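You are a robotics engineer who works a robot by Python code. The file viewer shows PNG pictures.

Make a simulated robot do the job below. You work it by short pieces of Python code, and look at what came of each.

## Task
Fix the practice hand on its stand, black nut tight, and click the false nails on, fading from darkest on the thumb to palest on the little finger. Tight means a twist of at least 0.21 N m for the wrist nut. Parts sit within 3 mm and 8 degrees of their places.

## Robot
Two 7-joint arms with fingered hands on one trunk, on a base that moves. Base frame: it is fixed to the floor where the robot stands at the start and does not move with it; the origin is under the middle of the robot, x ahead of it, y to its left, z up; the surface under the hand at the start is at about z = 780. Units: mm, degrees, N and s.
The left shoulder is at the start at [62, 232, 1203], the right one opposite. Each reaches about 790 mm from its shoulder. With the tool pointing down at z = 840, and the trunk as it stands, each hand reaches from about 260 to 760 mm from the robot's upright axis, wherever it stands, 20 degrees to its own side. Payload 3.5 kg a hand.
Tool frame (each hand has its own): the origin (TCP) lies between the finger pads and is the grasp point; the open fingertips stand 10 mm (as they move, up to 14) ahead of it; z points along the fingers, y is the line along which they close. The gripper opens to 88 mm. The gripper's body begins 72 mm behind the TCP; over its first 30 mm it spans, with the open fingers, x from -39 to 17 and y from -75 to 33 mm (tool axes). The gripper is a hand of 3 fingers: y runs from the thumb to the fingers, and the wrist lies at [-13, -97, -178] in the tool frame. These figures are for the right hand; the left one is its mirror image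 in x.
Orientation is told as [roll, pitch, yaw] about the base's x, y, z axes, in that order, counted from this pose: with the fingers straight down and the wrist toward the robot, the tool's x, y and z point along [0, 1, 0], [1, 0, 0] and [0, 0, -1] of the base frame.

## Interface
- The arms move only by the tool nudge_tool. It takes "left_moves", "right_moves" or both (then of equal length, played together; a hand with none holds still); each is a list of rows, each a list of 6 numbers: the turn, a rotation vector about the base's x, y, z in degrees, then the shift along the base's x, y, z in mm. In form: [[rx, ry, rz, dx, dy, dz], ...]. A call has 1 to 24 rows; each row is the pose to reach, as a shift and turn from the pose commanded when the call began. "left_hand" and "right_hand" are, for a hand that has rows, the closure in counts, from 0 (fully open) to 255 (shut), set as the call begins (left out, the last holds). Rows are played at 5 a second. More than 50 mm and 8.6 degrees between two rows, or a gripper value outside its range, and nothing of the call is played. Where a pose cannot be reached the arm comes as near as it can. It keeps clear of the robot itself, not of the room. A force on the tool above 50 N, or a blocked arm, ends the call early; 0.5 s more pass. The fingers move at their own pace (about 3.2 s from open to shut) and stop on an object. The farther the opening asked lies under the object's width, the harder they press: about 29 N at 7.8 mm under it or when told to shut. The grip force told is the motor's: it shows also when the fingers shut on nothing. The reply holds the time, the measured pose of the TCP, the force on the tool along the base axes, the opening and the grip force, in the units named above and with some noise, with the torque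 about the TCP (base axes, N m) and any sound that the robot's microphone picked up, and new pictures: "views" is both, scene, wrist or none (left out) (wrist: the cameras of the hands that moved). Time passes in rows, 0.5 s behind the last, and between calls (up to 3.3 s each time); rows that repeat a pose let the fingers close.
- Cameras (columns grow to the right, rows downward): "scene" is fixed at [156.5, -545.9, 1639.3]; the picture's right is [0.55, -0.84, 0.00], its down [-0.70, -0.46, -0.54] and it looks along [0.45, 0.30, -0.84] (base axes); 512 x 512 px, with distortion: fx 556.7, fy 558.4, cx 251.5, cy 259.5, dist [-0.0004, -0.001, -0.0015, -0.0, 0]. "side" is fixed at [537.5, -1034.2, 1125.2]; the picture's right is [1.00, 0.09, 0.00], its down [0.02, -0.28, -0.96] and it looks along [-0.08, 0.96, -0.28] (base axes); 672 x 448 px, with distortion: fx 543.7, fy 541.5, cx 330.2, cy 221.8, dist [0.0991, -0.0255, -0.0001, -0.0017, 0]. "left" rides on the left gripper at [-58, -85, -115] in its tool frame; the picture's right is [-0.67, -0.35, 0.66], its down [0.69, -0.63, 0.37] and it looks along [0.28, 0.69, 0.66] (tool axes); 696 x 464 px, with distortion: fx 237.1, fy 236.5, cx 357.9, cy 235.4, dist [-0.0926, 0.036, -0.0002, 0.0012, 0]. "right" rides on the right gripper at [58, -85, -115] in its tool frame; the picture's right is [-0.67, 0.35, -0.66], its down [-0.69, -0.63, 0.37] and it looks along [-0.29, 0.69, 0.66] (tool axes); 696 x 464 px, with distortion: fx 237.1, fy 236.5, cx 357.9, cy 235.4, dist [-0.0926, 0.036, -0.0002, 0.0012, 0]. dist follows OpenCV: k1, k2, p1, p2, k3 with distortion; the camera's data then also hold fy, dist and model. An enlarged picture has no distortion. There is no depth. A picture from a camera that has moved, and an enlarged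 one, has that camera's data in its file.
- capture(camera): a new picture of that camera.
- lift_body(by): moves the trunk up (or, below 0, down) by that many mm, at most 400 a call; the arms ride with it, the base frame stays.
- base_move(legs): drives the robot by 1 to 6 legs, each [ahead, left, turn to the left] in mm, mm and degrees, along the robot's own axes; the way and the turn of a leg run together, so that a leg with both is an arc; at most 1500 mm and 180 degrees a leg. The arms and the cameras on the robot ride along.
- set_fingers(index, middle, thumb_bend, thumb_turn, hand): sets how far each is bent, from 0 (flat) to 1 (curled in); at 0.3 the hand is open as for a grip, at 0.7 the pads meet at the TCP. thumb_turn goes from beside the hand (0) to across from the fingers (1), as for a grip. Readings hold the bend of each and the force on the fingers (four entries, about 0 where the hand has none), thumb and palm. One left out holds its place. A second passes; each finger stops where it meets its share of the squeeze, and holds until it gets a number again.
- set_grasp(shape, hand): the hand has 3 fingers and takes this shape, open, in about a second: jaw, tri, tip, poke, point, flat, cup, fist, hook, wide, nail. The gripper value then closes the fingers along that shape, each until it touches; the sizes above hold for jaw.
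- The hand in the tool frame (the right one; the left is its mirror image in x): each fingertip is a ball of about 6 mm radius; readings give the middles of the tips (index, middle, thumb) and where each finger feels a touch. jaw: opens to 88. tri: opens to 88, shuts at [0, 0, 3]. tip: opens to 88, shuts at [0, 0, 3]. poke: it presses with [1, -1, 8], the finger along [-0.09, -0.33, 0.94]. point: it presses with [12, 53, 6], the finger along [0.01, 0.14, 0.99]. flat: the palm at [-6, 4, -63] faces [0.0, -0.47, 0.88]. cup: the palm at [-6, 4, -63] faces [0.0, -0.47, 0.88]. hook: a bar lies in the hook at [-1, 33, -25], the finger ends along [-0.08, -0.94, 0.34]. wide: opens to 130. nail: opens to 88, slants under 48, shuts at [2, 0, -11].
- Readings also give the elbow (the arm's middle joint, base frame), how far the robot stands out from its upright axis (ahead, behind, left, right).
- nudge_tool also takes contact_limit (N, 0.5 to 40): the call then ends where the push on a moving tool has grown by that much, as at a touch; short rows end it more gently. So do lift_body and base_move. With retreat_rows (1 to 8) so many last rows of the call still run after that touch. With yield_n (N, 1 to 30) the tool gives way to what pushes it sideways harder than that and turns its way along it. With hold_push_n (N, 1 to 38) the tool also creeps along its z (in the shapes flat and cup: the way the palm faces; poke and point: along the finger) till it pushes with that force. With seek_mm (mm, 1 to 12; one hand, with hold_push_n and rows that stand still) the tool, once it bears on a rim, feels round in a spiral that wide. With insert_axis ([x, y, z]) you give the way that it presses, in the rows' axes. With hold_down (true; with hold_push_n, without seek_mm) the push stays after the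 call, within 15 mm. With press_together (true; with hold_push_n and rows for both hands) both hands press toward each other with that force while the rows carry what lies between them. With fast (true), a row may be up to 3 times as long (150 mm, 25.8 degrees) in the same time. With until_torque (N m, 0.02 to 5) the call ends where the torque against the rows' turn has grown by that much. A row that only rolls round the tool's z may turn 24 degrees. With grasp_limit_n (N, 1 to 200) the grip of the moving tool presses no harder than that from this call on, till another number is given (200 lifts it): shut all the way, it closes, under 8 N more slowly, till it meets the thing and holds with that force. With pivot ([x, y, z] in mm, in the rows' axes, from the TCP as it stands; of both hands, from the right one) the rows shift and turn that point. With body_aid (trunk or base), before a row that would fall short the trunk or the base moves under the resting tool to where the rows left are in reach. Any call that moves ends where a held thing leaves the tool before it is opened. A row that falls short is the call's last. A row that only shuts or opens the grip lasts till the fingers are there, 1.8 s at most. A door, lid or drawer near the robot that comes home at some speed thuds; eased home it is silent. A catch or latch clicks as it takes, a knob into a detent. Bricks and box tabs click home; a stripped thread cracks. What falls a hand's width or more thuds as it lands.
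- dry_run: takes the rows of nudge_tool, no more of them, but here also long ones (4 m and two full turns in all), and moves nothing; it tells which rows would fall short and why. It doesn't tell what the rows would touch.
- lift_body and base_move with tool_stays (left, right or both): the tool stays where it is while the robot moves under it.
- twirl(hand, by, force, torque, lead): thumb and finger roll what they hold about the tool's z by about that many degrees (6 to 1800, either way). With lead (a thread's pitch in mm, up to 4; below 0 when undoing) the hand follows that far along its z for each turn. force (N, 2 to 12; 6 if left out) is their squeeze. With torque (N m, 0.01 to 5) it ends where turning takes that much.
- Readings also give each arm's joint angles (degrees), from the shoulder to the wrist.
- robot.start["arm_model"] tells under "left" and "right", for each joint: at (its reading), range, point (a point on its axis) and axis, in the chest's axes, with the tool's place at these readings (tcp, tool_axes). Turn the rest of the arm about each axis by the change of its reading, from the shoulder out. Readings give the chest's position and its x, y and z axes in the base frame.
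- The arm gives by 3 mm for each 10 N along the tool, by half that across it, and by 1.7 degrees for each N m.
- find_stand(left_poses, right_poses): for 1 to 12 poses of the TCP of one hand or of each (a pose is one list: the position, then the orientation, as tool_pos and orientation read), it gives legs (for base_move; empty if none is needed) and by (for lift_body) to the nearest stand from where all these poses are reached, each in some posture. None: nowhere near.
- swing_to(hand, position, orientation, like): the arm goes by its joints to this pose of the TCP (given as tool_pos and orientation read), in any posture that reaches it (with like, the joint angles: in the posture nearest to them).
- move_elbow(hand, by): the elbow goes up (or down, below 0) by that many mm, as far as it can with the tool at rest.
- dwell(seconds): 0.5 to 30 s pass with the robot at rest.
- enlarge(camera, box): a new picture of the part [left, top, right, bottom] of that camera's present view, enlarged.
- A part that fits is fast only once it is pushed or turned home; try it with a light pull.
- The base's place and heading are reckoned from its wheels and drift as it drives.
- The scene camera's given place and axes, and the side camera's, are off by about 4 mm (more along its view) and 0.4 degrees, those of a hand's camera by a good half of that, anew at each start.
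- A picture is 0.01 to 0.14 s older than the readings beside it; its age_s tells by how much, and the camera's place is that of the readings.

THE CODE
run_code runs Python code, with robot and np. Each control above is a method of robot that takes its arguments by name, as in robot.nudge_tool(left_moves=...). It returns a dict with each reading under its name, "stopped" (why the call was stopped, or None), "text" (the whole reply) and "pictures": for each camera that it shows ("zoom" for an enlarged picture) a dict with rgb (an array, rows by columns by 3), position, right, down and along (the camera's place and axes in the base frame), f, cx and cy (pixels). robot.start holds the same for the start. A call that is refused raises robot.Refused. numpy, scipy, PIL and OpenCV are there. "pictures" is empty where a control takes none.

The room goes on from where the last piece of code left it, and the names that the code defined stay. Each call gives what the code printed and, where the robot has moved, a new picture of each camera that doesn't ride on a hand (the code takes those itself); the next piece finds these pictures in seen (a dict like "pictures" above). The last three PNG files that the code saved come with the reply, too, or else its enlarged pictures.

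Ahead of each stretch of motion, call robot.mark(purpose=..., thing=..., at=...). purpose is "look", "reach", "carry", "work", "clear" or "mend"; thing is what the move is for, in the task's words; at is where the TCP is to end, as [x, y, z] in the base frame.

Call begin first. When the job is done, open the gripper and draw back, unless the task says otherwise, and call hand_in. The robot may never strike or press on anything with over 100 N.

Request:
begin()

```text
The code runs in /workdir/runs/start0.
t: 0.0
left_tool_pos: [460.4, -80.0, 1116.7]
left_orientation: [0.1, 0.0, -0.1]
left_wrist_force: [-0.1, 0.0, 0.3]
left_ft_torque: [0.01, 0.0, 0.02]
left_finger_gap: 87.8
left_gripper_force: 0.0
left_shape: jaw
left_bend: [0.3, 0.3, 0.3, 0.97]
left_finger forces: [0.0, 0.2, 0.0, 0.0, 0.0, 0.1]
left_fingertips: [[-5.0, 48.5, 1.9], [8.8, 50.2, 3.7], [-0.2, -50.4, 1.4]]
left_joint angles: [118.5, 28.8, -81.8, 97.1, 107.9, -101.5, 126.8]
left_elbow: [340.0, 219.8, 1323.8]
right_tool_pos: [317.2, -436.1, 1014.2]
right_orientation: [0.1, 0.0, 0.0]
right_wrist_force: [0.4, -0.5, 0.0]
right_ft_torque: [0.01, 0.01, 0.02]
right_finger_gap: 87.9
right_gripper_force: 0.0
right_shape: jaw
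right_bend: [0.3, 0.3, 0.3, 0.97]
right_finger forces: [0.0, 0.1, 0.0, 0.0, 0.0, 0.0]
right_fingertips: [[5.2, 49.9, 2.1], [-10.0, 50.1, 3.1], [-0.6, -49.6, 1.2]]
right_joint angles: [19.6, 146.3, -52.9, 137.2, 23.0, -0.8, 102.3]
right_elbow: [32.1, -427.6, 1412.4]
trunk travel left (down, up): [-256.0, 199.0]
robot x, y, heading: [2.6, 1.1, 0.0]
stands out: [525.0, 230.0, 301.0, 514.0]
chest position: [4.4, -1.0, 1180.1]
chest axes: [[0.9942, 0.0002, -0.1078], [0.0, 1.0, 0.0016], [0.1078, -0.0016, 0.9942]]
at 0 s; pictures: scene, side
```

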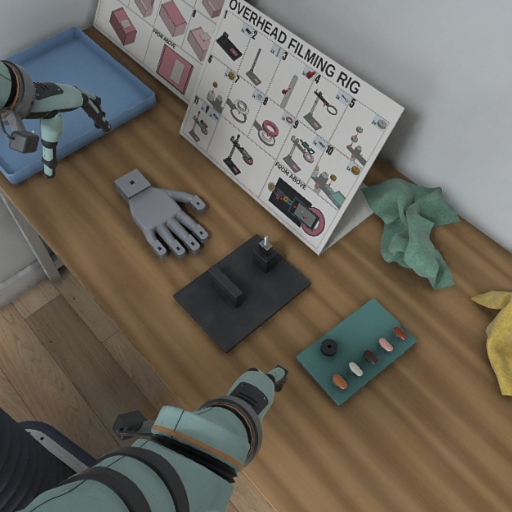

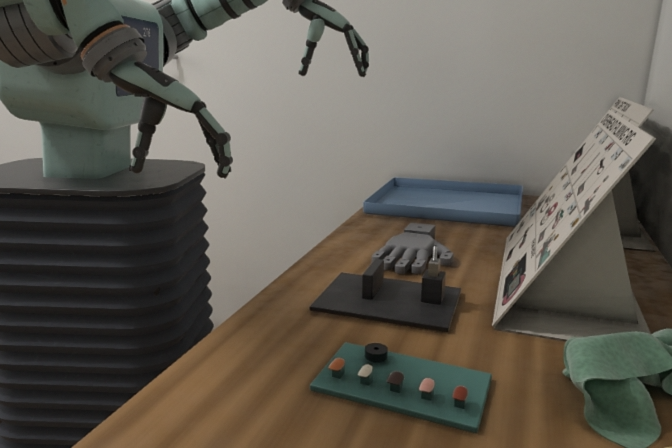

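```python
from PIL import Image
import os, json
print(robot.start.keys())
def save(p,name):
    Image.fromarray(p['rgb']).save(name)
Z={}
def zoom(cam,box,name):
    r=robot.enlarge(camera=cam,box=box)
    p=r['pictures']['zoom']; Z[name]=p; save(p,name+'.png')
    print(name,{k:(v if k!='rgb' else v.shape) for k,v in p.items()})
    return p
zoom('scene',[105,160,225,280],'s_hand')
zoom('scene',[165,215,315,365],'s_stand')
zoom('scene',[290,285,420,415],'s_tray')
print(robot.start['arm_model'])
```

```text
dict_keys(['stopped', 'text', 't', 'left_tool_pos', 'left_orientation', 'left_wrist_force', 'left_ft_torque', 'left_finger_gap', 'left_gripper_force', 'left_shape', 'left_bend', 'left_finger forces', 'left_fingertips', 'left_joint angles', 'left_elbow', 'right_tool_pos', 'right_orientation', 'right_wrist_force', 'right_ft_torque', 'right_finger_gap', 'right_gripper_force', 'right_shape', 'right_bend', 'right_finger forces', 'right_fingertips', 'right_joint angles', 'right_elbow', 'trunk travel left (down, up)', 'robot x, y, heading', 'stands out', 'chest position', 'chest axes', 'pictures', 'arm_model'])
s_hand {'position': array([ 156.5, -545.9, 1639.3]), 'right': array([ 0.5468, -0.8373,  0.    ]), 'down': array([-0.7042, -0.4599, -0.541 ]), 'along': array([ 0.4529,  0.2958, -0.841 ]), 'f': 2373.8, 'cx': 624.9, 'cy': 423.6, 'age_s': 0.075, 'rgb': (512, 512, 3)}
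s_stand {'position': array([ 156.5, -545.9, 1639.3]), 'right': array([ 0.5468, -0.8373,  0.    ]), 'down': array([-0.7042, -0.4599, -0.541 ]), 'along': array([ 0.4529,  0.2958, -0.841 ]), 'f': 1899.3, 'cx': 295.3, 'cy': 152.1, 'age_s': 0.075, 'rgb': (512, 512, 3)}
s_tray {'position': array([ 156.5, -545.9, 1639.3]), 'right': array([ 0.5468, -0.8373,  0.    ]), 'down': array([-0.7042, -0.4599, -0.541 ]), 'along': array([ 0.4529,  0.2958, -0.841 ]), 'f': 2190.4, 'cx': -151.5, 'cy': -99.6, 'age_s': 0.075, 'rgb': (512, 512, 3)}
{'left': {'at': [118.51, 28.85, -81.77, 97.06, 107.92, -101.48, 126.85], 'range': [[-66.0, 170.0], [-23.0, 147.0], [-147.0, 147.0], [2.0, 144.0], [-164.0, 164.0], [-164.0, 164.0], [-172.0, 172.0]], 'point': [[37.4, 174.9, 0.7], [54.9, 233.6, 28.8], [132.5, 238.6, 74.7], [316.8, 221.7, 179.6], [341.9, 129.1, 181.6], [342.1, -63.5, 155.3], [379.8, -63.6, 115.2]], 'axis': [[0.0005, -0.9558, -0.294], [-0.4791, -0.2583, 0.8389], [-0.8595, -0.0556, -0.5081], [0.4997, 0.1176, -0.8582], [-0.0009, 0.9908, 0.1353], [-0.8473, 0.5192, -0.1117], [-0.6852, 0.0018, 0.7284]], 'slides': [False, False, False, False, False, False, False], 'tcp': [457.7, -76.5, -10.9], 'tool_axes': [[0.0002, 1.0, -0.0022], [0.9941, 0.0, 0.1089], [0.1089, -0.0022, -0.9941]]}, 'right': {'at': [19.55, 146.29, -52.88, 137.18, 23.04, -0.79, 102.32], 'range': [[-66.0, 170.0], [-23.0, 147.0], [-147.0, 147.0], [2.0, 144.0], [-164.0, 164.0], [-164.0, 164.0], [-172.0, 172.0]], 'point': [[37.4, -171.1, 1.3], [44.0, -238.2, 2.5], [24.8, -289.2, 74.5], [2.3, -425.3, 236.5], [77.1, -448.0, 180.9], [210.0, -445.9, 39.1], [247.7, -446.0, -1.0]], 'axis': [[-0.0008, -0.9549, 0.297], [-0.9417, -0.0992, -0.3215], [-0.2129, -0.5644, 0.7976], [0.5936, 0.5737, 0.5644], [0.6837, 0.0105, -0.7297], [0.9588, 0.1849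, 0.2156], [0.6856, -0.0012, -0.728]], 'slides': [False, False, False, False, False, False, False], 'tcp': [325.8, -433.5, -127.1], 'tool_axes': [[0.0002, 1.0, -0.0014], [0.994, -0.0001, 0.1094], [0.1094, -0.0014, -0.994]]}}
at 0 s; pictures: s_hand.png, s_stand.png, s_tray.png
```

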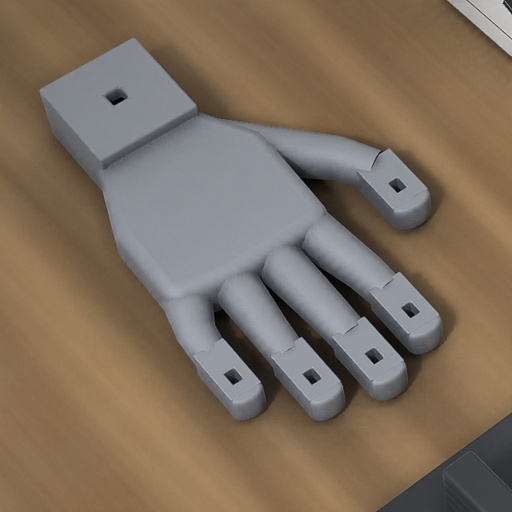

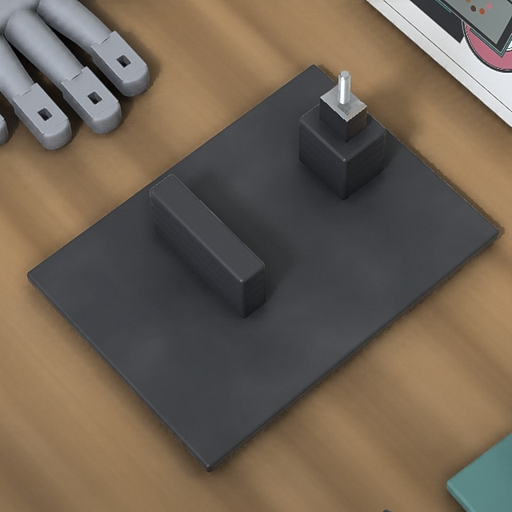

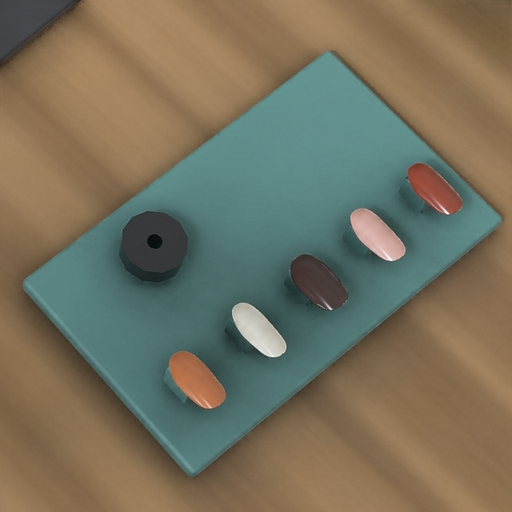

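```python
zoom('side',[360,205,470,290],'d_hand')
zoom('side',[300,230,470,340],'d_stand')
zoom('side',[305,325,500,440],'d_tray')
```

```text
d_hand {'position': array([  537.5, -1034.2,  1125.2]), 'right': array([0.9963, 0.0862, 0.    ]), 'down': array([ 0.024 , -0.2775, -0.9604]), 'along': array([-0.0828,  0.9569, -0.2785]), 'f': 2859.8, 'cx': -108.3, 'cy': 88.4, 'age_s': 0.079, 'rgb': (448, 672, 3)}
d_stand {'position': array([  537.5, -1034.2,  1125.2]), 'right': array([0.9963, 0.0862, 0.    ]), 'down': array([ 0.024 , -0.2775, -0.9604]), 'along': array([-0.0828,  0.9569, -0.2785]), 'f': 2158.1, 'cx': 119.8, 'cy': -26.7, 'age_s': 0.079, 'rgb': (448, 672, 3)}
d_tray {'position': array([  537.5, -1034.2,  1125.2]), 'right': array([0.9963, 0.0862, 0.    ]), 'down': array([ 0.024 , -0.2775, -0.9604]), 'along': array([-0.0828,  0.9569, -0.2785]), 'f': 1892.2, 'cx': 87.2, 'cy': -330.0, 'age_s': 0.079, 'rgb': (448, 672, 3)}
at 0 s; pictures: d_hand.png, d_stand.png, d_tray.png
```

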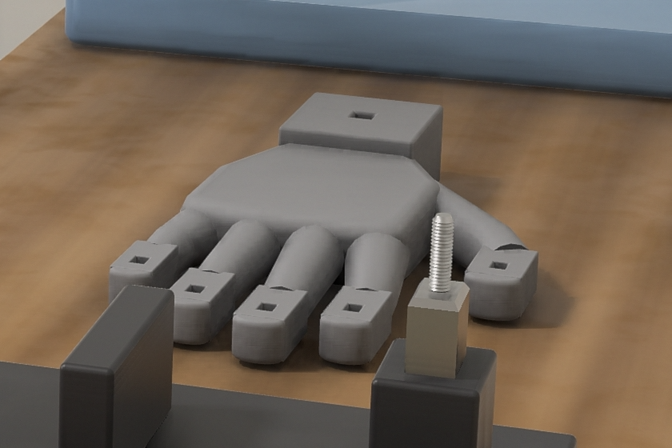

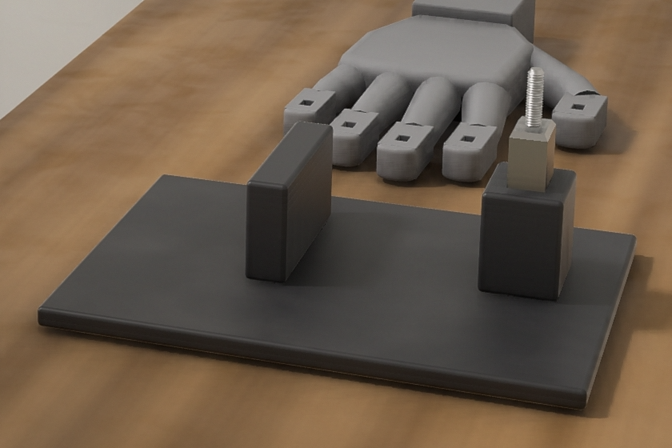

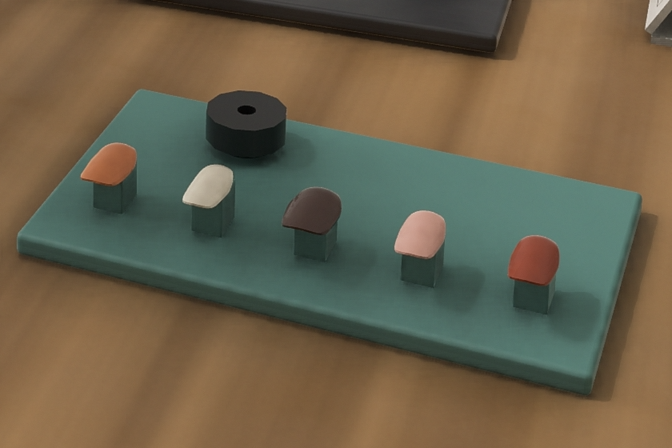

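```python
for c in ['left','right']:
    r=robot.capture(camera=c); p=r['pictures'][c]; Z[c+'0']=p; save(p,c+'0.png')
    print({k:(v if k!='rgb' else v.shape) for k,v in p.items()})
print({k:(v if k!='rgb' else v.shape) for k,v in robot.start['pictures']['side'].items()})
```

```text
{'position': array([ 376.7, -136.7, 1231.6]), 'right': array([-0.348 , -0.669 , -0.6567]), 'down': array([-0.6298,  0.6858, -0.3647]), 'along': array([ 0.6944,  0.2868, -0.66  ]), 'f': 237.1, 'cx': 357.9, 'cy': 235.4, 'fy': 236.5, 'dist': array([-0.0926,  0.036 , -0.0002,  0.0012,  0.    ]), 'model': 'radial', 'age_s': 0.016, 'rgb': (464, 696, 3)}
{'position': array([ 231.5, -379. , 1132.1]), 'right': array([ 0.3468, -0.6718,  0.6545]), 'down': array([-0.6309, -0.6834, -0.3672]), 'along': array([ 0.694 , -0.2855, -0.661 ]), 'f': 237.1, 'cx': 357.9, 'cy': 235.4, 'fy': 236.5, 'dist': array([-0.0926,  0.036 , -0.0002,  0.0012,  0.    ]), 'model': 'radial', 'age_s': 0.027, 'rgb': (464, 696, 3)}
{'position': array([  537.5, -1034.2,  1125.2]), 'right': array([0.9963, 0.0862, 0.    ]), 'down': array([ 0.024 , -0.2775, -0.9604]), 'along': array([-0.0828,  0.9569, -0.2785]), 'f': 543.7, 'cx': 330.2, 'cy': 221.8, 'fy': 541.5, 'dist': array([ 0.0991, -0.0255, -0.0001, -0.0017,  0.    ]), 'model': 'radial', 'age_s': 0.079, 'rgb': (448, 672, 3)}
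at 0 s; pictures: left0.png, right0.png
```

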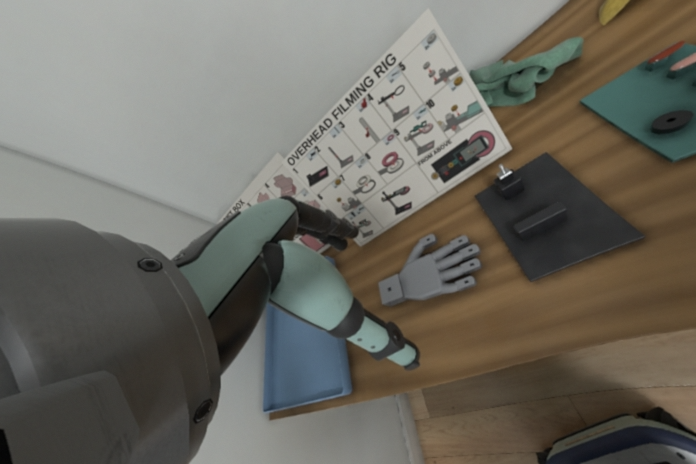

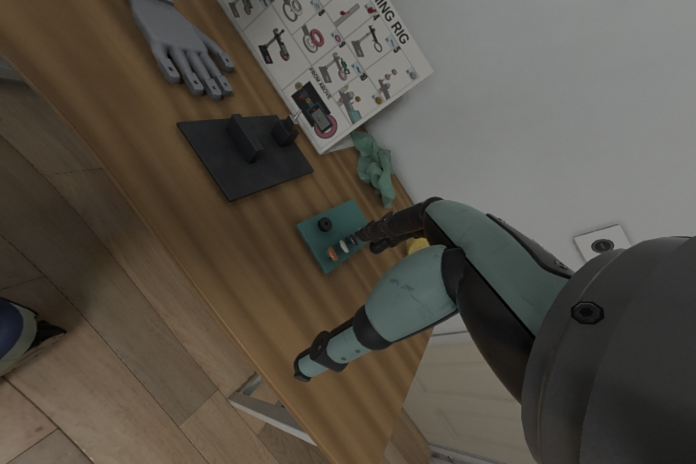

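```python
def ray(p,u,v):
    f=p['f']; fy=p.get('fy',f)
    x=(u-p['cx'])/f; y=(v-p['cy'])/fy
    if p.get('dist') is not None:
        import cv2
        K=np.array([[f,0,p['cx']],[0,fy,p['cy']],[0,0,1.]])
        q=cv2.undistortPointsIter(np.array([[[u,v]]],float),K,np.array(p['dist'],float),None,None,(3,100,1e-9))[0,0]
        x,y=q
    d=np.array(p['along'])+x*np.array(p['right'])+y*np.array(p['down'])
    return np.array(p['position'],float), d/np.linalg.norm(d)
def tri(*obs):
    A=np.zeros((3,3));b=np.zeros(3);R=[]
    for p,u,v in obs:
        if isinstance(p,str): p=Z[p]
        o,d=ray(p,u,v);M=np.eye(3)-np.outer(d,d);A+=M;b+=M@o;R.append((o,M))
    X=np.linalg.solve(A,b)
    return X.round(1),[round(float(np.linalg.norm(M@(X-o))),1) for o,M in R]
def onz(p,u,v,z):
    if isinstance(p,str): p=Z[p]
    o,d=ray(p,u,v); return (o+d*(z-o[2])/d[2])
def proj(p,X):
    if isinstance(p,str): p=Z[p]
    X=np.atleast_2d(np.array(X,float))-p['position']
    z=X@p['along'];x=X@p['right']/z;y=X@p['down']/z
    if p.get('dist') is not None:
        k1,k2,p1,p2,k3=p['dist'];r2=x*x+y*y;g=1+k1*r2+k2*r2**2+k3*r2**3
        x,y=x*g+2*p1*x*y+p2*(r2+2*x*x), y*g+p1*(r2+2*y*y)+2*p2*x*y
    return np.c_[p['f']*x+p['cx'],p.get('fy',p['f'])*y+p['cy']]
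zoom('scene',[240,222,295,277],'s_stud')
zoom('side',[395,240,485,310],'d_stud')
zoom('side',[320,335,410,395],'d_nut')
```

```text
s_stud {'position': array([ 156.5, -545.9, 1639.3]), 'right': array([ 0.5468, -0.8373,  0.    ]), 'down': array([-0.7042, -0.4599, -0.541 ]), 'along': array([ 0.4529,  0.2958, -0.841 ]), 'f': 5181.4, 'cx': 107.2, 'cy': 348.3, 'age_s': 0.075, 'rgb': (512, 512, 3)}
d_stud {'position': array([  537.5, -1034.2,  1125.2]), 'right': array([0.9963, 0.0862, 0.    ]), 'down': array([ 0.024 , -0.2775, -0.9604]), 'along': array([-0.0828,  0.9569, -0.2785]), 'f': 3478.3, 'cx': -362.7, 'cy': -116.4, 'age_s': 0.079, 'rgb': (448, 672, 3)}
d_nut {'position': array([  537.5, -1034.2,  1125.2]), 'right': array([0.9963, 0.0862, 0.    ]), 'down': array([ 0.024 , -0.2775, -0.9604]), 'along': array([-0.0828,  0.9569, -0.2785]), 'f': 4082.4, 'cx': 75.7, 'cy': -847.3, 'age_s': 0.079, 'rgb': (448, 672, 3)}
at 0 s; pictures: s_stud.png, d_stud.png, d_nut.png
```

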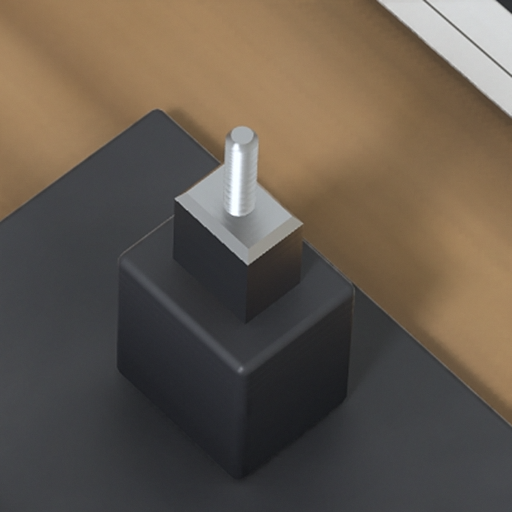

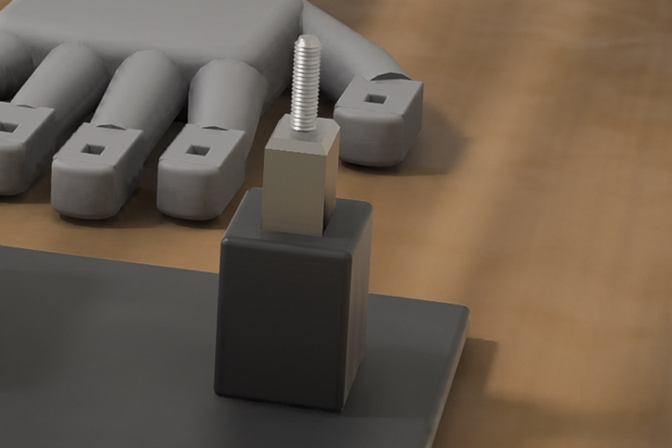

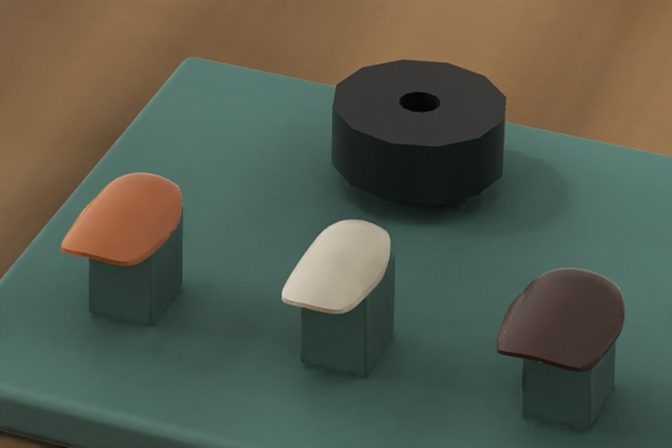

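```python
zoom('scene',[170,0,420,250],'s_poster')
zoom('scene',[85,0,235,150],'s_poster2')
zoom('left',[365,215,500,315],'l_hand')
```

```text
s_poster {'position': array([ 156.5, -545.9, 1639.3]), 'right': array([ 0.5468, -0.8373,  0.    ]), 'down': array([-0.7042, -0.4599, -0.541 ]), 'along': array([ 0.4529,  0.2958, -0.841 ]), 'f': 1139.9, 'cx': 166.8, 'cy': 529.9, 'age_s': 0.075, 'rgb': (512, 512, 3)}
s_poster2 {'position': array([ 156.5, -545.9, 1639.3]), 'right': array([ 0.5468, -0.8373,  0.    ]), 'down': array([-0.7042, -0.4599, -0.541 ]), 'along': array([ 0.4529,  0.2958, -0.841 ]), 'f': 1901.4, 'cx': 568.3, 'cy': 883.0, 'age_s': 0.075, 'rgb': (512, 512, 3)}
l_hand {'position': array([ 376.7, -136.7, 1231.6]), 'right': array([-0.348 , -0.669 , -0.6567]), 'down': array([-0.6298,  0.6858, -0.3647]), 'along': array([ 0.6944,  0.2868, -0.66  ]), 'f': 1048.5, 'cx': 6.4, 'cy': 93.1, 'age_s': 0.016, 'rgb': (460, 696, 3)}
at 0 s; pictures: s_poster.png, s_poster2.png, l_hand.png
```

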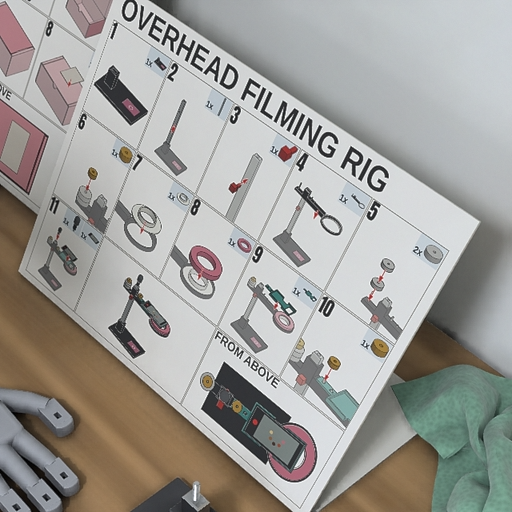

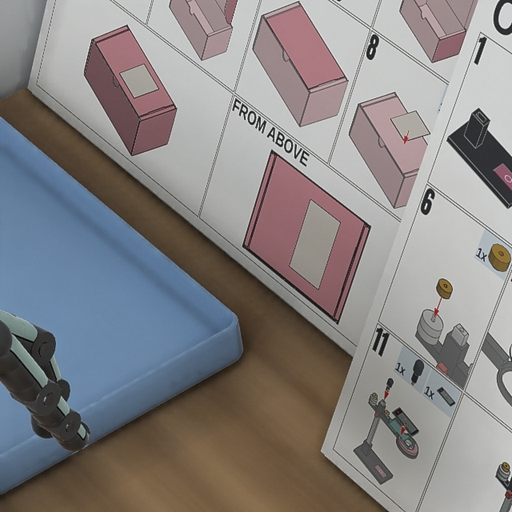

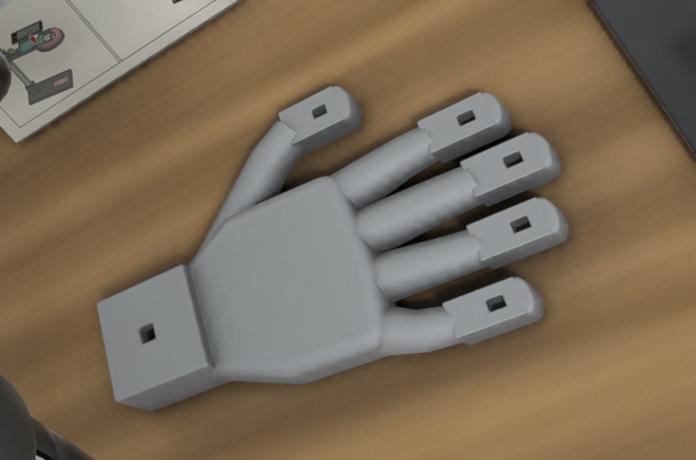

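```python
zoom('left',[465,145,655,290],'l_stand')
zoom('right',[170,100,320,205],'r_stand')
zoom('right',[280,195,396,277],'r_tray')
```

```text
l_stand {'position': array([ 376.7, -136.7, 1231.6]), 'right': array([-0.348 , -0.669 , -0.6567]), 'down': array([-0.6298,  0.6858, -0.3647]), 'along': array([ 0.6944,  0.2868, -0.66  ]), 'f': 710.1, 'cx': -282.3, 'cy': 286.7, 'age_s': 0.016, 'rgb': (460, 696, 3)}
r_stand {'position': array([ 231.5, -379. , 1132.1]), 'right': array([ 0.3468, -0.6718,  0.6545]), 'down': array([-0.6309, -0.6834, -0.3672]), 'along': array([ 0.694 , -0.2855, -0.661 ]), 'f': 958.8, 'cx': 829.7, 'cy': 583.5, 'age_s': 0.027, 'rgb': (460, 696, 3)}
r_tray {'position': array([ 231.5, -379. , 1132.1]), 'right': array([ 0.3468, -0.6718,  0.6545]), 'down': array([-0.6309, -0.6834, -0.3672]), 'along': array([ 0.694 , -0.2855, -0.661 ]), 'f': 1309.5, 'cx': 460.4, 'cy': 226.3, 'age_s': 0.027, 'rgb': (460, 696, 3)}
at 0 s; pictures: l_stand.png, r_stand.png, r_tray.png
```

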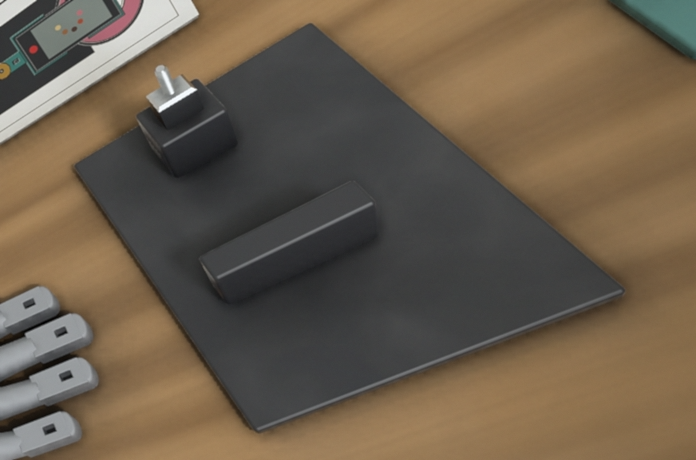

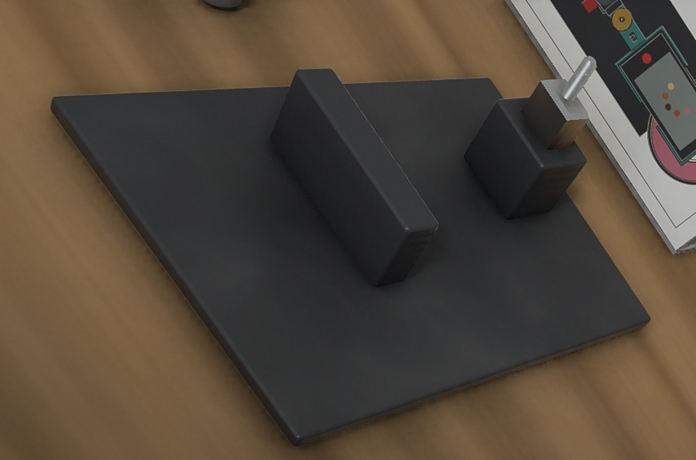

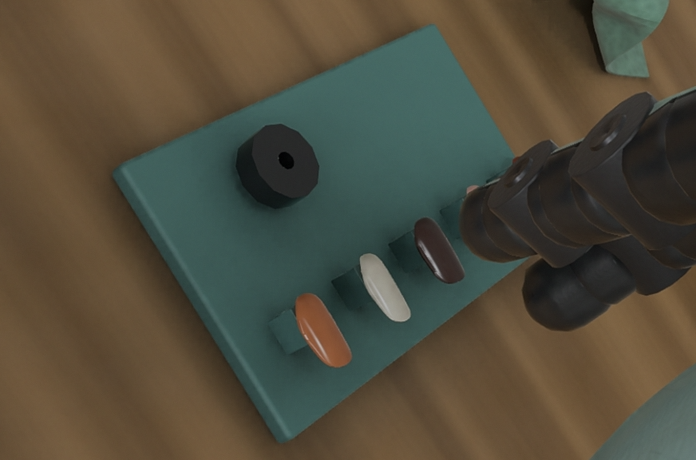

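```python
zoom('right',[115,0,265,105],'r_hand')
zoom('left',[570,35,696,165],'l_tray')
zoom('left',[465,150,581,245],'l_stud')
```

```text
r_hand {'position': array([ 231.5, -379. , 1132.1]), 'right': array([ 0.3468, -0.6718,  0.6545]), 'down': array([-0.6309, -0.6834, -0.3672]), 'along': array([ 0.694 , -0.2855, -0.661 ]), 'f': 946.1, 'cx': 1057.1, 'cy': 1001.7, 'age_s': 0.027, 'rgb': (460, 696, 3)}
l_tray {'position': array([ 376.7, -136.7, 1231.6]), 'right': array([-0.348 , -0.669 , -0.6567]), 'down': array([-0.6298,  0.6858, -0.3647]), 'along': array([ 0.6944,  0.2868, -0.66  ]), 'f': 781.7, 'cx': -590.0, 'cy': 697.8, 'age_s': 0.016, 'rgb': (460, 696, 3)}
l_stud {'position': array([ 376.7, -136.7, 1231.6]), 'right': array([-0.348 , -0.669 , -0.6567]), 'down': array([-0.6298,  0.6858, -0.3647]), 'along': array([ 0.6944,  0.2868, -0.66  ]), 'f': 1081.4, 'cx': -438.7, 'cy': 413.2, 'age_s': 0.016, 'rgb': (460, 696, 3)}
at 0 s; pictures: r_hand.png, l_tray.png, l_stud.png
```

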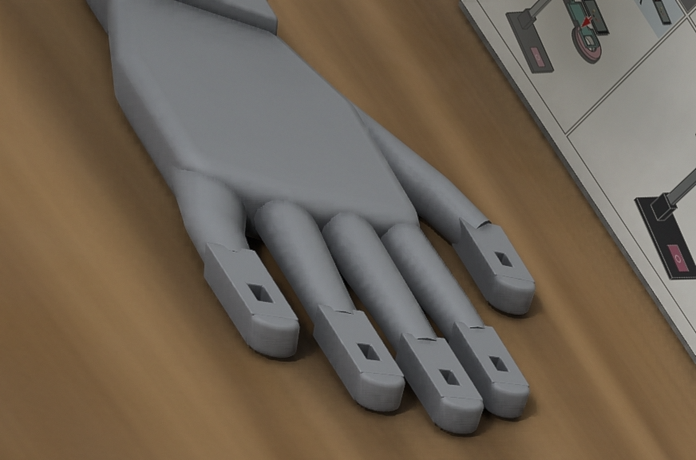

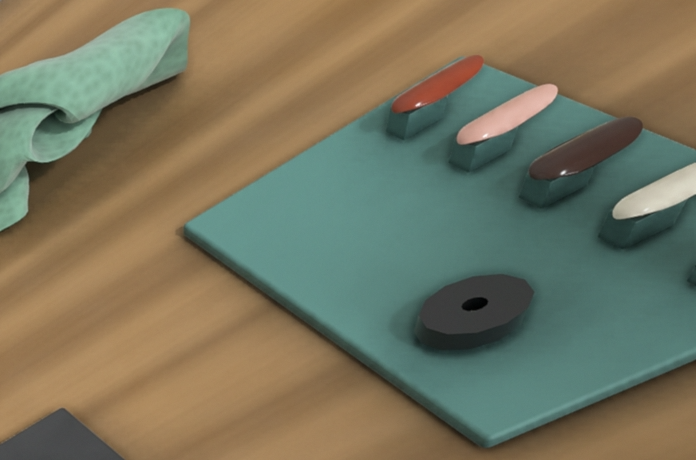

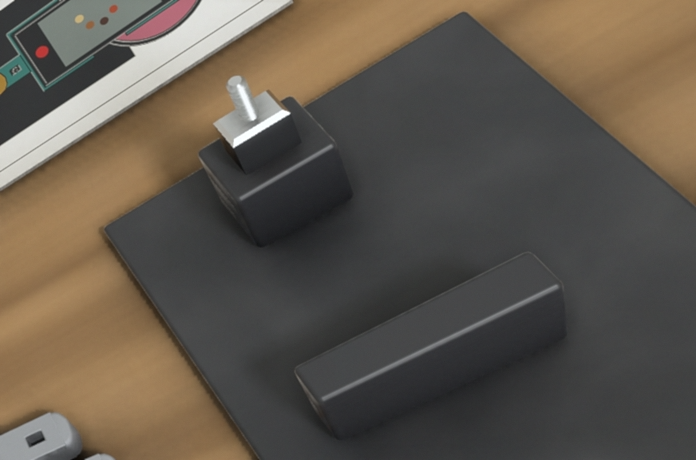

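```python
from scipy.spatial.transform import Rotation as Rot
from scipy.optimize import least_squares
np.set_printoptions(precision=2,suppress=True,linewidth=160)
OBS={
'wh':[('s_hand',117,96),('d_hand',362,115.5),('l_hand',148,333)],
'k0':[('s_hand',397,185.5),('d_hand',497.5,265.5),('l_hand',319.5,111),('r_hand',503,259)],
'k1':[('s_hand',410.5,310),('d_hand',353.5,307.5),('l_hand',466,117.5),('r_hand',498,363.5)],
'k2':[('s_hand',374,356),('d_hand',266,307),('l_hand',513,159),('r_hand',449,377)],
'k3':[('s_hand',311.5,376),('d_hand',194,289),('l_hand',520,224),('r_hand',368,352)],
'k4':[('s_hand',233.5,376.5),('d_hand',139.5,260),('l_hand',496.5,303),('r_hand',260,293.5)],
'w0':[('s_hand',39,91),('d_hand',316,93),('l_hand',116,402)],
'w1':[('s_hand',134,38),('d_hand',443,105),('l_hand',98,302)],
'w2':[('s_hand',198,108),('d_hand',416,144),('l_hand',186,265)],
'w3':[('s_hand',102,165),('d_hand',279,130),('l_hand',212,368)],
'stud':[('s_stud',242,134),('d_stud',308,37),('l_stud',235,80),('r_stand',590,61)],
'nut':[('s_tray',154.5,241.5),('d_nut',420,101.5),('r_tray',286,160.5),('l_tray',475,304)],
'bA':[('s_stand',27,274),('d_stand',163,175),('l_stand',257,429),('r_stand',52,98)],
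'bB':[('s_stand',315,65),('d_stand',636,236),('l_stand',74,167),('r_stand',489,78)],
'bC':[('s_stand',501,231),('d_stand',586,394),('l_stand',309,23),('r_stand',650,318)],
'bD':[('s_stand',209,467),('d_stand',39,311),('l_stand',624,291),('r_stand',297,441)],
'tA':[('s_tray',23,285),('d_tray',139,90),('r_tray',114,172),('l_tray',486,440)],
'tB':[('s_tray',330,51),('d_tray',642,195),('r_tray',433,26),('l_tray',185,225)],
'tC':[('s_tray',503,217),('d_tray',593,378)],
'tD':[('s_tray',192,473),('d_tray',18,238),('r_tray',286,438)],
# post top corners
'pA':[('s_stud',119,259),('d_stud',248,188),('l_stud',240,199),('r_stand',499,101)],
'pD':[('s_stud',242,371),('d_stud',221,239),('l_stud',334,143),('r_stand',542,167)],
'pC':[('s_stud',354,289),('d_stud',351,252),('l_stud',291,97),('r_stand',586,160)],
# square peg shoulder corners
'qA':[('s_stud',175,199),('l_stud',233,147),('r_stand',540,82)],
'qD':[('s_stud',248,264),('d_stud',265,149),('l_stud',291,113),('r_stand',566,121)],
'qC':[('s_stud',303,224),('d_stud',326,154),('l_stud',268,90),('r_stand',588,118)],
# rest top corners
'rA':[('s_stand',150,188),('d_stand',297,123),('l_stud',321,402),('r_stand',297,70)],
'rB':[('s_stand',171,173),('d_stand',333,126),('l_stud',295,369),('r_stand',332,69)],
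'rC':[('s_stand',265,265),('d_stand',286,187),('l_stud',530,251),('r_stand',438,226)],
'rD':[('s_stand',244,282),('d_stand',248,183),('l_stud',562,283),('r_stand',407,231)],
}
for k,o in OBS.items(): print(k,*tri(*o))
cams='sdlr'
def corr(p,c):
    q=dict(p); R=Rot.from_rotvec(np.radians(c[3:])).as_matrix()
    q['position']=np.array(p['position'])+c[:3]
    for a in('right','down','along'): q[a]=R@np.array(p[a])
    return q
names=list(OBS)
def res(x):
    C=x[:24].reshape(4,6);P=x[24:].reshape(-1,3);r=[]
    for i,k in enumerate(names):
        w=1.0 if k[0] in 'kns' or k=='wh' else 0.5
        for n,u,v in OBS[k]:
            q=corr(Z[n],C[cams.index(n[0])]); r+=list((proj(q,P[i])[0]-[u,v])*w)
    for i in range(4):
        s=1 if i<2 else .6
        r+=list(C[i,:3]/(3*s))+list(C[i,3:]/(0.3*s))
    return np.array(r)
x0=np.r_[np.zeros(24),np.concatenate([tri(*OBS[k])[0] for k in names])]
sol=least_squares(res,x0)
C0=sol.x[:24].reshape(4,6);P0=dict(zip(names,sol.x[24:].reshape(-1,3)))
print(C0,np.sqrt(np.mean(sol.fun**2)))
for k in names: print(k,P0[k])
```

```text
wh [629.4  41.5 806.5] [2.4, 1.8, 4.0]
k0 [667.4 -90.  793.7] [4.1, 2.6, 4.5, 4.2]
k1 [ 615.1 -135.4  792.8] [4.1, 2.1, 4.3, 3.6]
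k2 [ 586.6 -136.5  792.6] [3.9, 2.4, 4.3, 3.4]
k3 [ 563.4 -120.2  792.2] [3.7, 2.7, 4.3, 3.2]
k4 [544.7 -92.  792.1] [3.6, 2.5, 3.9, 3.0]
w0 [613.2  74.4 805.4] [2.8, 1.4, 4.0]
w1 [661.5  57.3 806.9] [2.8, 1.3, 4.1]
w2 [645.8   7.3 805. ] [3.1, 0.3, 3.1]
w3 [595.9  23.1 804.5] [3.0, 0.9, 3.5]
stud [ 627.1 -269.2  869.9] [3.6, 1.8, 4.8, 4.0]
nut [ 542.9 -448.4  796.8] [3.9, 1.8, 4.7, 5.8]
bA [ 483.3 -168.7  783.4] [3.7, 2.0, 4.2, 1.8]
bB [ 675.7 -220.5  784.1] [4.5, 1.6, 5.2, 4.7]
bC [ 639.6 -360.2  783.7] [4.1, 1.9, 5.7, 4.1]
bD [ 446.5 -308.   781.5] [2.9, 2.4, 4.8, 2.6]
tA [ 503.3 -409.1  779.9] [4.2, 2.7, 4.3, 6.6]
tB [ 673.5 -467.6  782.2] [4.2, 1.7, 5.7, 6.4]
tC [ 638.7 -565.   782.3] [2.2, 2.2]
tD [ 467.6 -509.1  783. ] [2.7, 2.3, 2.3]
pA [ 617.4 -249.4  825.2] [3.9, 1.9, 4.8, 4.3]
pD [ 608.9 -282.1  824.8] [3.8, 2.2, 5.2, 4.0]
pC [ 636.4 -289.5  824.9] [4.3, 1.3, 4.8, 4.1]
qA [ 626.  -257.5  842.5] [5.0, 3.5, 4.0]
qD [ 618.  -277.1  845.2] [3.7, 1.8, 4.8, 4.1]
qC [ 631.3 -280.6  845.5] [4.1, 1.7, 5.2, 4.3]
rA [ 540.4 -208.7  824. ] [2.7, 2.4, 3.7, 3.3]
rB [ 554.4 -212.4  824.3] [3.6, 1.9, 4.1, 3.7]
rC [ 536.2 -281.5  823.9] [3.7, 1.9, 4.6, 3.1]
rD [ 522.4 -277.8  823.6] [3.4, 2.2, 4.7, 2.6]
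[[-0.95  0.09  1.13 -0.01 -0.29  0.03]
 [-1.4  -2.08 -1.59  0.28  0.07 -0.22]
 [-2.79 -2.06  2.85 -0.12  0.15 -0.24]
 [ 3.64  2.78 -2.69 -0.19  0.05  0.35]] 0.5533106332929767
wh [630.02  39.28 809.71]
k0 [667.38 -90.73 795.04]
k1 [ 614.74 -136.32  794.7 ]
k2 [ 586.15 -137.64  794.67]
k3 [ 562.92 -121.46  794.5 ]
k4 [544.33 -93.37 794.4 ]
w0 [613.9   72.12 808.77]
w1 [662.33  55.19 809.93]
w2 [646.57   5.06 808.26]
w3 [596.43  20.68 808.01]
stud [ 626.69 -269.73  871.67]
nut [ 542.34 -448.39  799.49]
bA [ 482.65 -170.11  786.65]
bB [ 675.34 -221.31  786.18]
bC [ 638.83 -360.49  785.92]
bD [ 445.8  -308.71  785.24]
tA [ 502.77 -408.99  782.74]
tB [ 673.03 -467.6   784.27]
tC [ 640.75 -565.21  783.74]
tD [ 469.89 -507.33  783.14]
pA [ 616.84 -249.94  827.11]
pD [ 608.27 -282.71  826.91]
pC [ 635.93 -290.23  826.95]
qA [ 622.69 -258.36  846.94]
qD [ 617.46 -277.64  847.15]
qC [ 630.75 -281.18  847.38]
rA [ 539.56 -209.84  826.58]
rB [ 553.77 -213.49  826.67]
rC [ 535.36 -282.24  826.63]
rD [ 521.55 -278.47  826.5 ]
at 0 s; pictures: none, as the robot has not moved
```

```python
import cv2
def CC(n):
    return corr(Z[n],C0[cams.index(n[0])])
def ortho(p,center,ang,z,w,h,s,name=None,grid=10):
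    # rectified top view on plane z; picture right = direction ang, up = left of it
    a=np.radians(ang);eu=np.array([np.cos(a),np.sin(a),0]);ev=np.array([-np.sin(a),np.cos(a),0])
    us=np.arange(w[0],w[1],1/s);vs=np.arange(h[1],h[0],-1/s)
    U,V=np.meshgrid(us,vs)
    X=np.array([center[0],center[1],z])+U[...,None]*eu+V[...,None]*ev
    q=proj(p,X.reshape(-1,3)).reshape(U.shape+(2,)).astype(np.float32)
    im=cv2.remap(np.ascontiguousarray(p['rgb']),q[...,0],q[...,1],cv2.INTER_CUBIC)
    if grid:
        ov=im.copy()
        for u in np.arange(np.ceil(w[0]/grid)*grid,w[1],grid):
            x=int(round((u-w[0])*s));cv2.line(ov,(x,0),(x,im.shape[0]),(255,255,0) if u else (255,0,0),1);cv2.putText(im,str(int(u)),(x+1,10),0,0.33,(255,255,255));cv2.putText(ov,str(int(u)),(x+1,10),0,0.33,(255,255,255))
        for v in np.arange(np.ceil(h[0]/grid)*grid,h[1],grid):
            y=int(round((h[1]-v)*s));cv2.line(ov,(0,y),(im.shape[1],y),(255,255,0) if v else (255,0,0),1);cv2.putText(im,str(int(v)),(1,y-1),0,0.33,(255,255,255));cv2.putText(ov,str(int(v)),(1,y-1),0,0.33,(255,255,255))
        im=cv2.addWeighted(im,0.7,ov,0.3,0)
    if name: Image.fromarray(im).save(name)
    return im
a=ortho(CC('s_hand'),P0['wh'],-108.2,807,(-40,210),(-65,100),4,'o1.png')
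b=ortho(CC('l_hand'),P0['wh'],-108.2,807,(-40,210),(-65,100),4,'o2.png')
zoom('scene',[325,315,415,400],'s_nails')
```

```text
s_nails {'position': array([ 156.5, -545.9, 1639.3]), 'right': array([ 0.55, -0.84,  0.  ]), 'down': array([-0.7 , -0.46, -0.54]), 'along': array([ 0.45,  0.3 , -0.84]), 'f': 3164.3, 'cx': -418.3, 'cy': -300.3, 'age_s': 0.075, 'rgb': (512, 512, 3)}
at 0 s; pictures: o1.png, o2.png, s_nails.png
```

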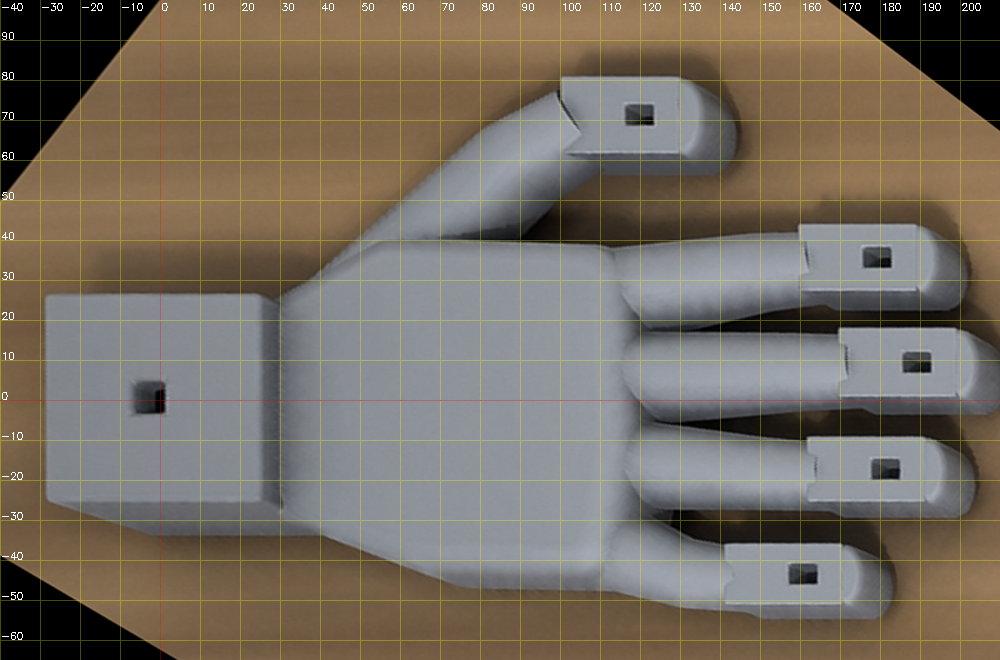

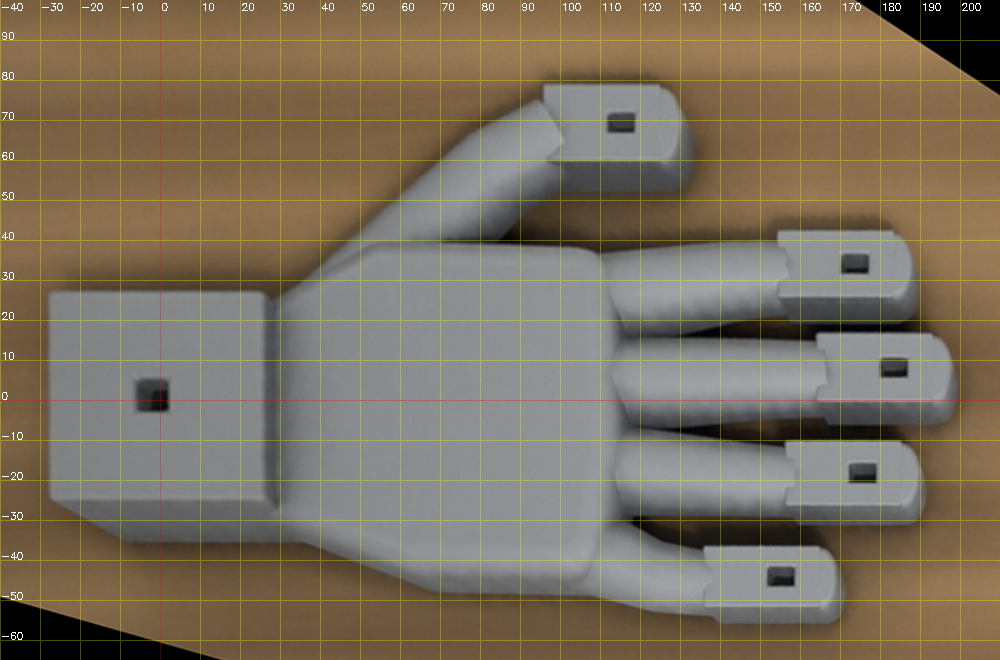

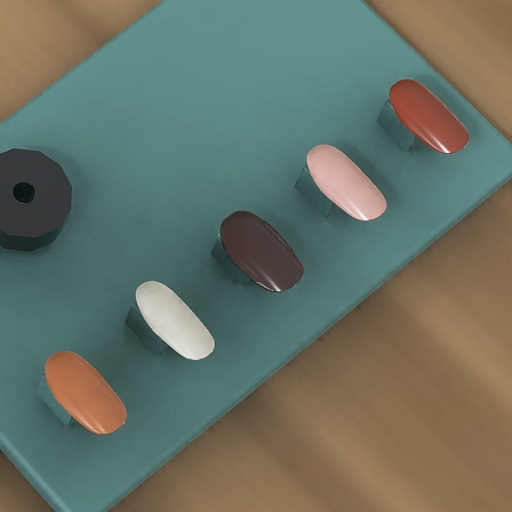

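```python
tc=(P0['tA']+P0['tC'])/2
print(tc)
a=ortho(CC('s_nails'),tc,-108.8,797,(-45,55),(-85,85),6,'o1.png')
b=ortho(CC('r_tray'),tc,-108.8,797,(-45,55),(-85,85),6,'o2.png')
c=ortho(CC('l_tray'),tc,-108.8,797,(-45,55),(-85,85),6,'o3.png')
d=ortho(CC('d_tray'),tc,-108.8,797,(-45,55),(-85,85),6)
Image.fromarray(np.hstack([a,b])).save('o1.png');Image.fromarray(np.hstack([c,d])).save('o2.png')
os.remove('o3.png')
zoom('side',[380,360,480,420],'d_nails2')
for h in ['left','right']:
    for poses in ([[626,26,797,0,0,-18.2]],[[613,-266,890,0,0,-104.9],[613,-266,845,0,0,-104.9]],[[626,26,797,0,0,161.8]],[[613,-266,890,0,0,75.1]]):
        try:
            r=robot.find_stand(**{h+'_poses':poses}); print(h,poses,r['text'])
        except Exception as e: print(e)
```

```text
[ 571.76 -487.1   783.24]
d_nails2 {'position': array([  537.5, -1034.2,  1125.2]), 'right': array([1.  , 0.09, 0.  ]), 'down': array([ 0.02, -0.28, -0.96]), 'along': array([-0.08,  0.96, -0.28]), 'f': 3695.4, 'cx': -335.0, 'cy': -909.6, 'age_s': 0.079, 'rgb': (448, 672, 3)}
left [[626, 26, 797, 0, 0, -18.2]] legs: []
by: -200.0
left [[613, -266, 890, 0, 0, -104.9], [613, -266, 845, 0, 0, -104.9]] legs: [[225.0, -75.0, 0.0]]
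by: -100.0
left [[626, 26, 797, 0, 0, 161.8]] legs: [[150.0, -75.0, 0.0]]
by: -200.0
left [[613, -266, 890, 0, 0, 75.1]] legs: [[225.0, -225.0, 0.0]]
by: -100.0
right [[626, 26, 797, 0, 0, -18.2]] legs: [[75.0, 0.0, 0.0]]
by: -100.0
right [[613, -266, 890, 0, 0, -104.9], [613, -266, 845, 0, 0, -104.9]] legs: [[75.0, 0.0, 0.0]]
by: -100.0
right [[626, 26, 797, 0, 0, 161.8]] legs: [[150.0, 75.0, 0.0], [0.0, 0.0, 15.0]]
by: -100.0
right [[613, -266, 890, 0, 0, 75.1]] legs: [[75.0, 0.0, 0.0]]
by: -100.0
at 0 s; pictures: scene, side, o1.png, o2.png, d_nails2.png
```

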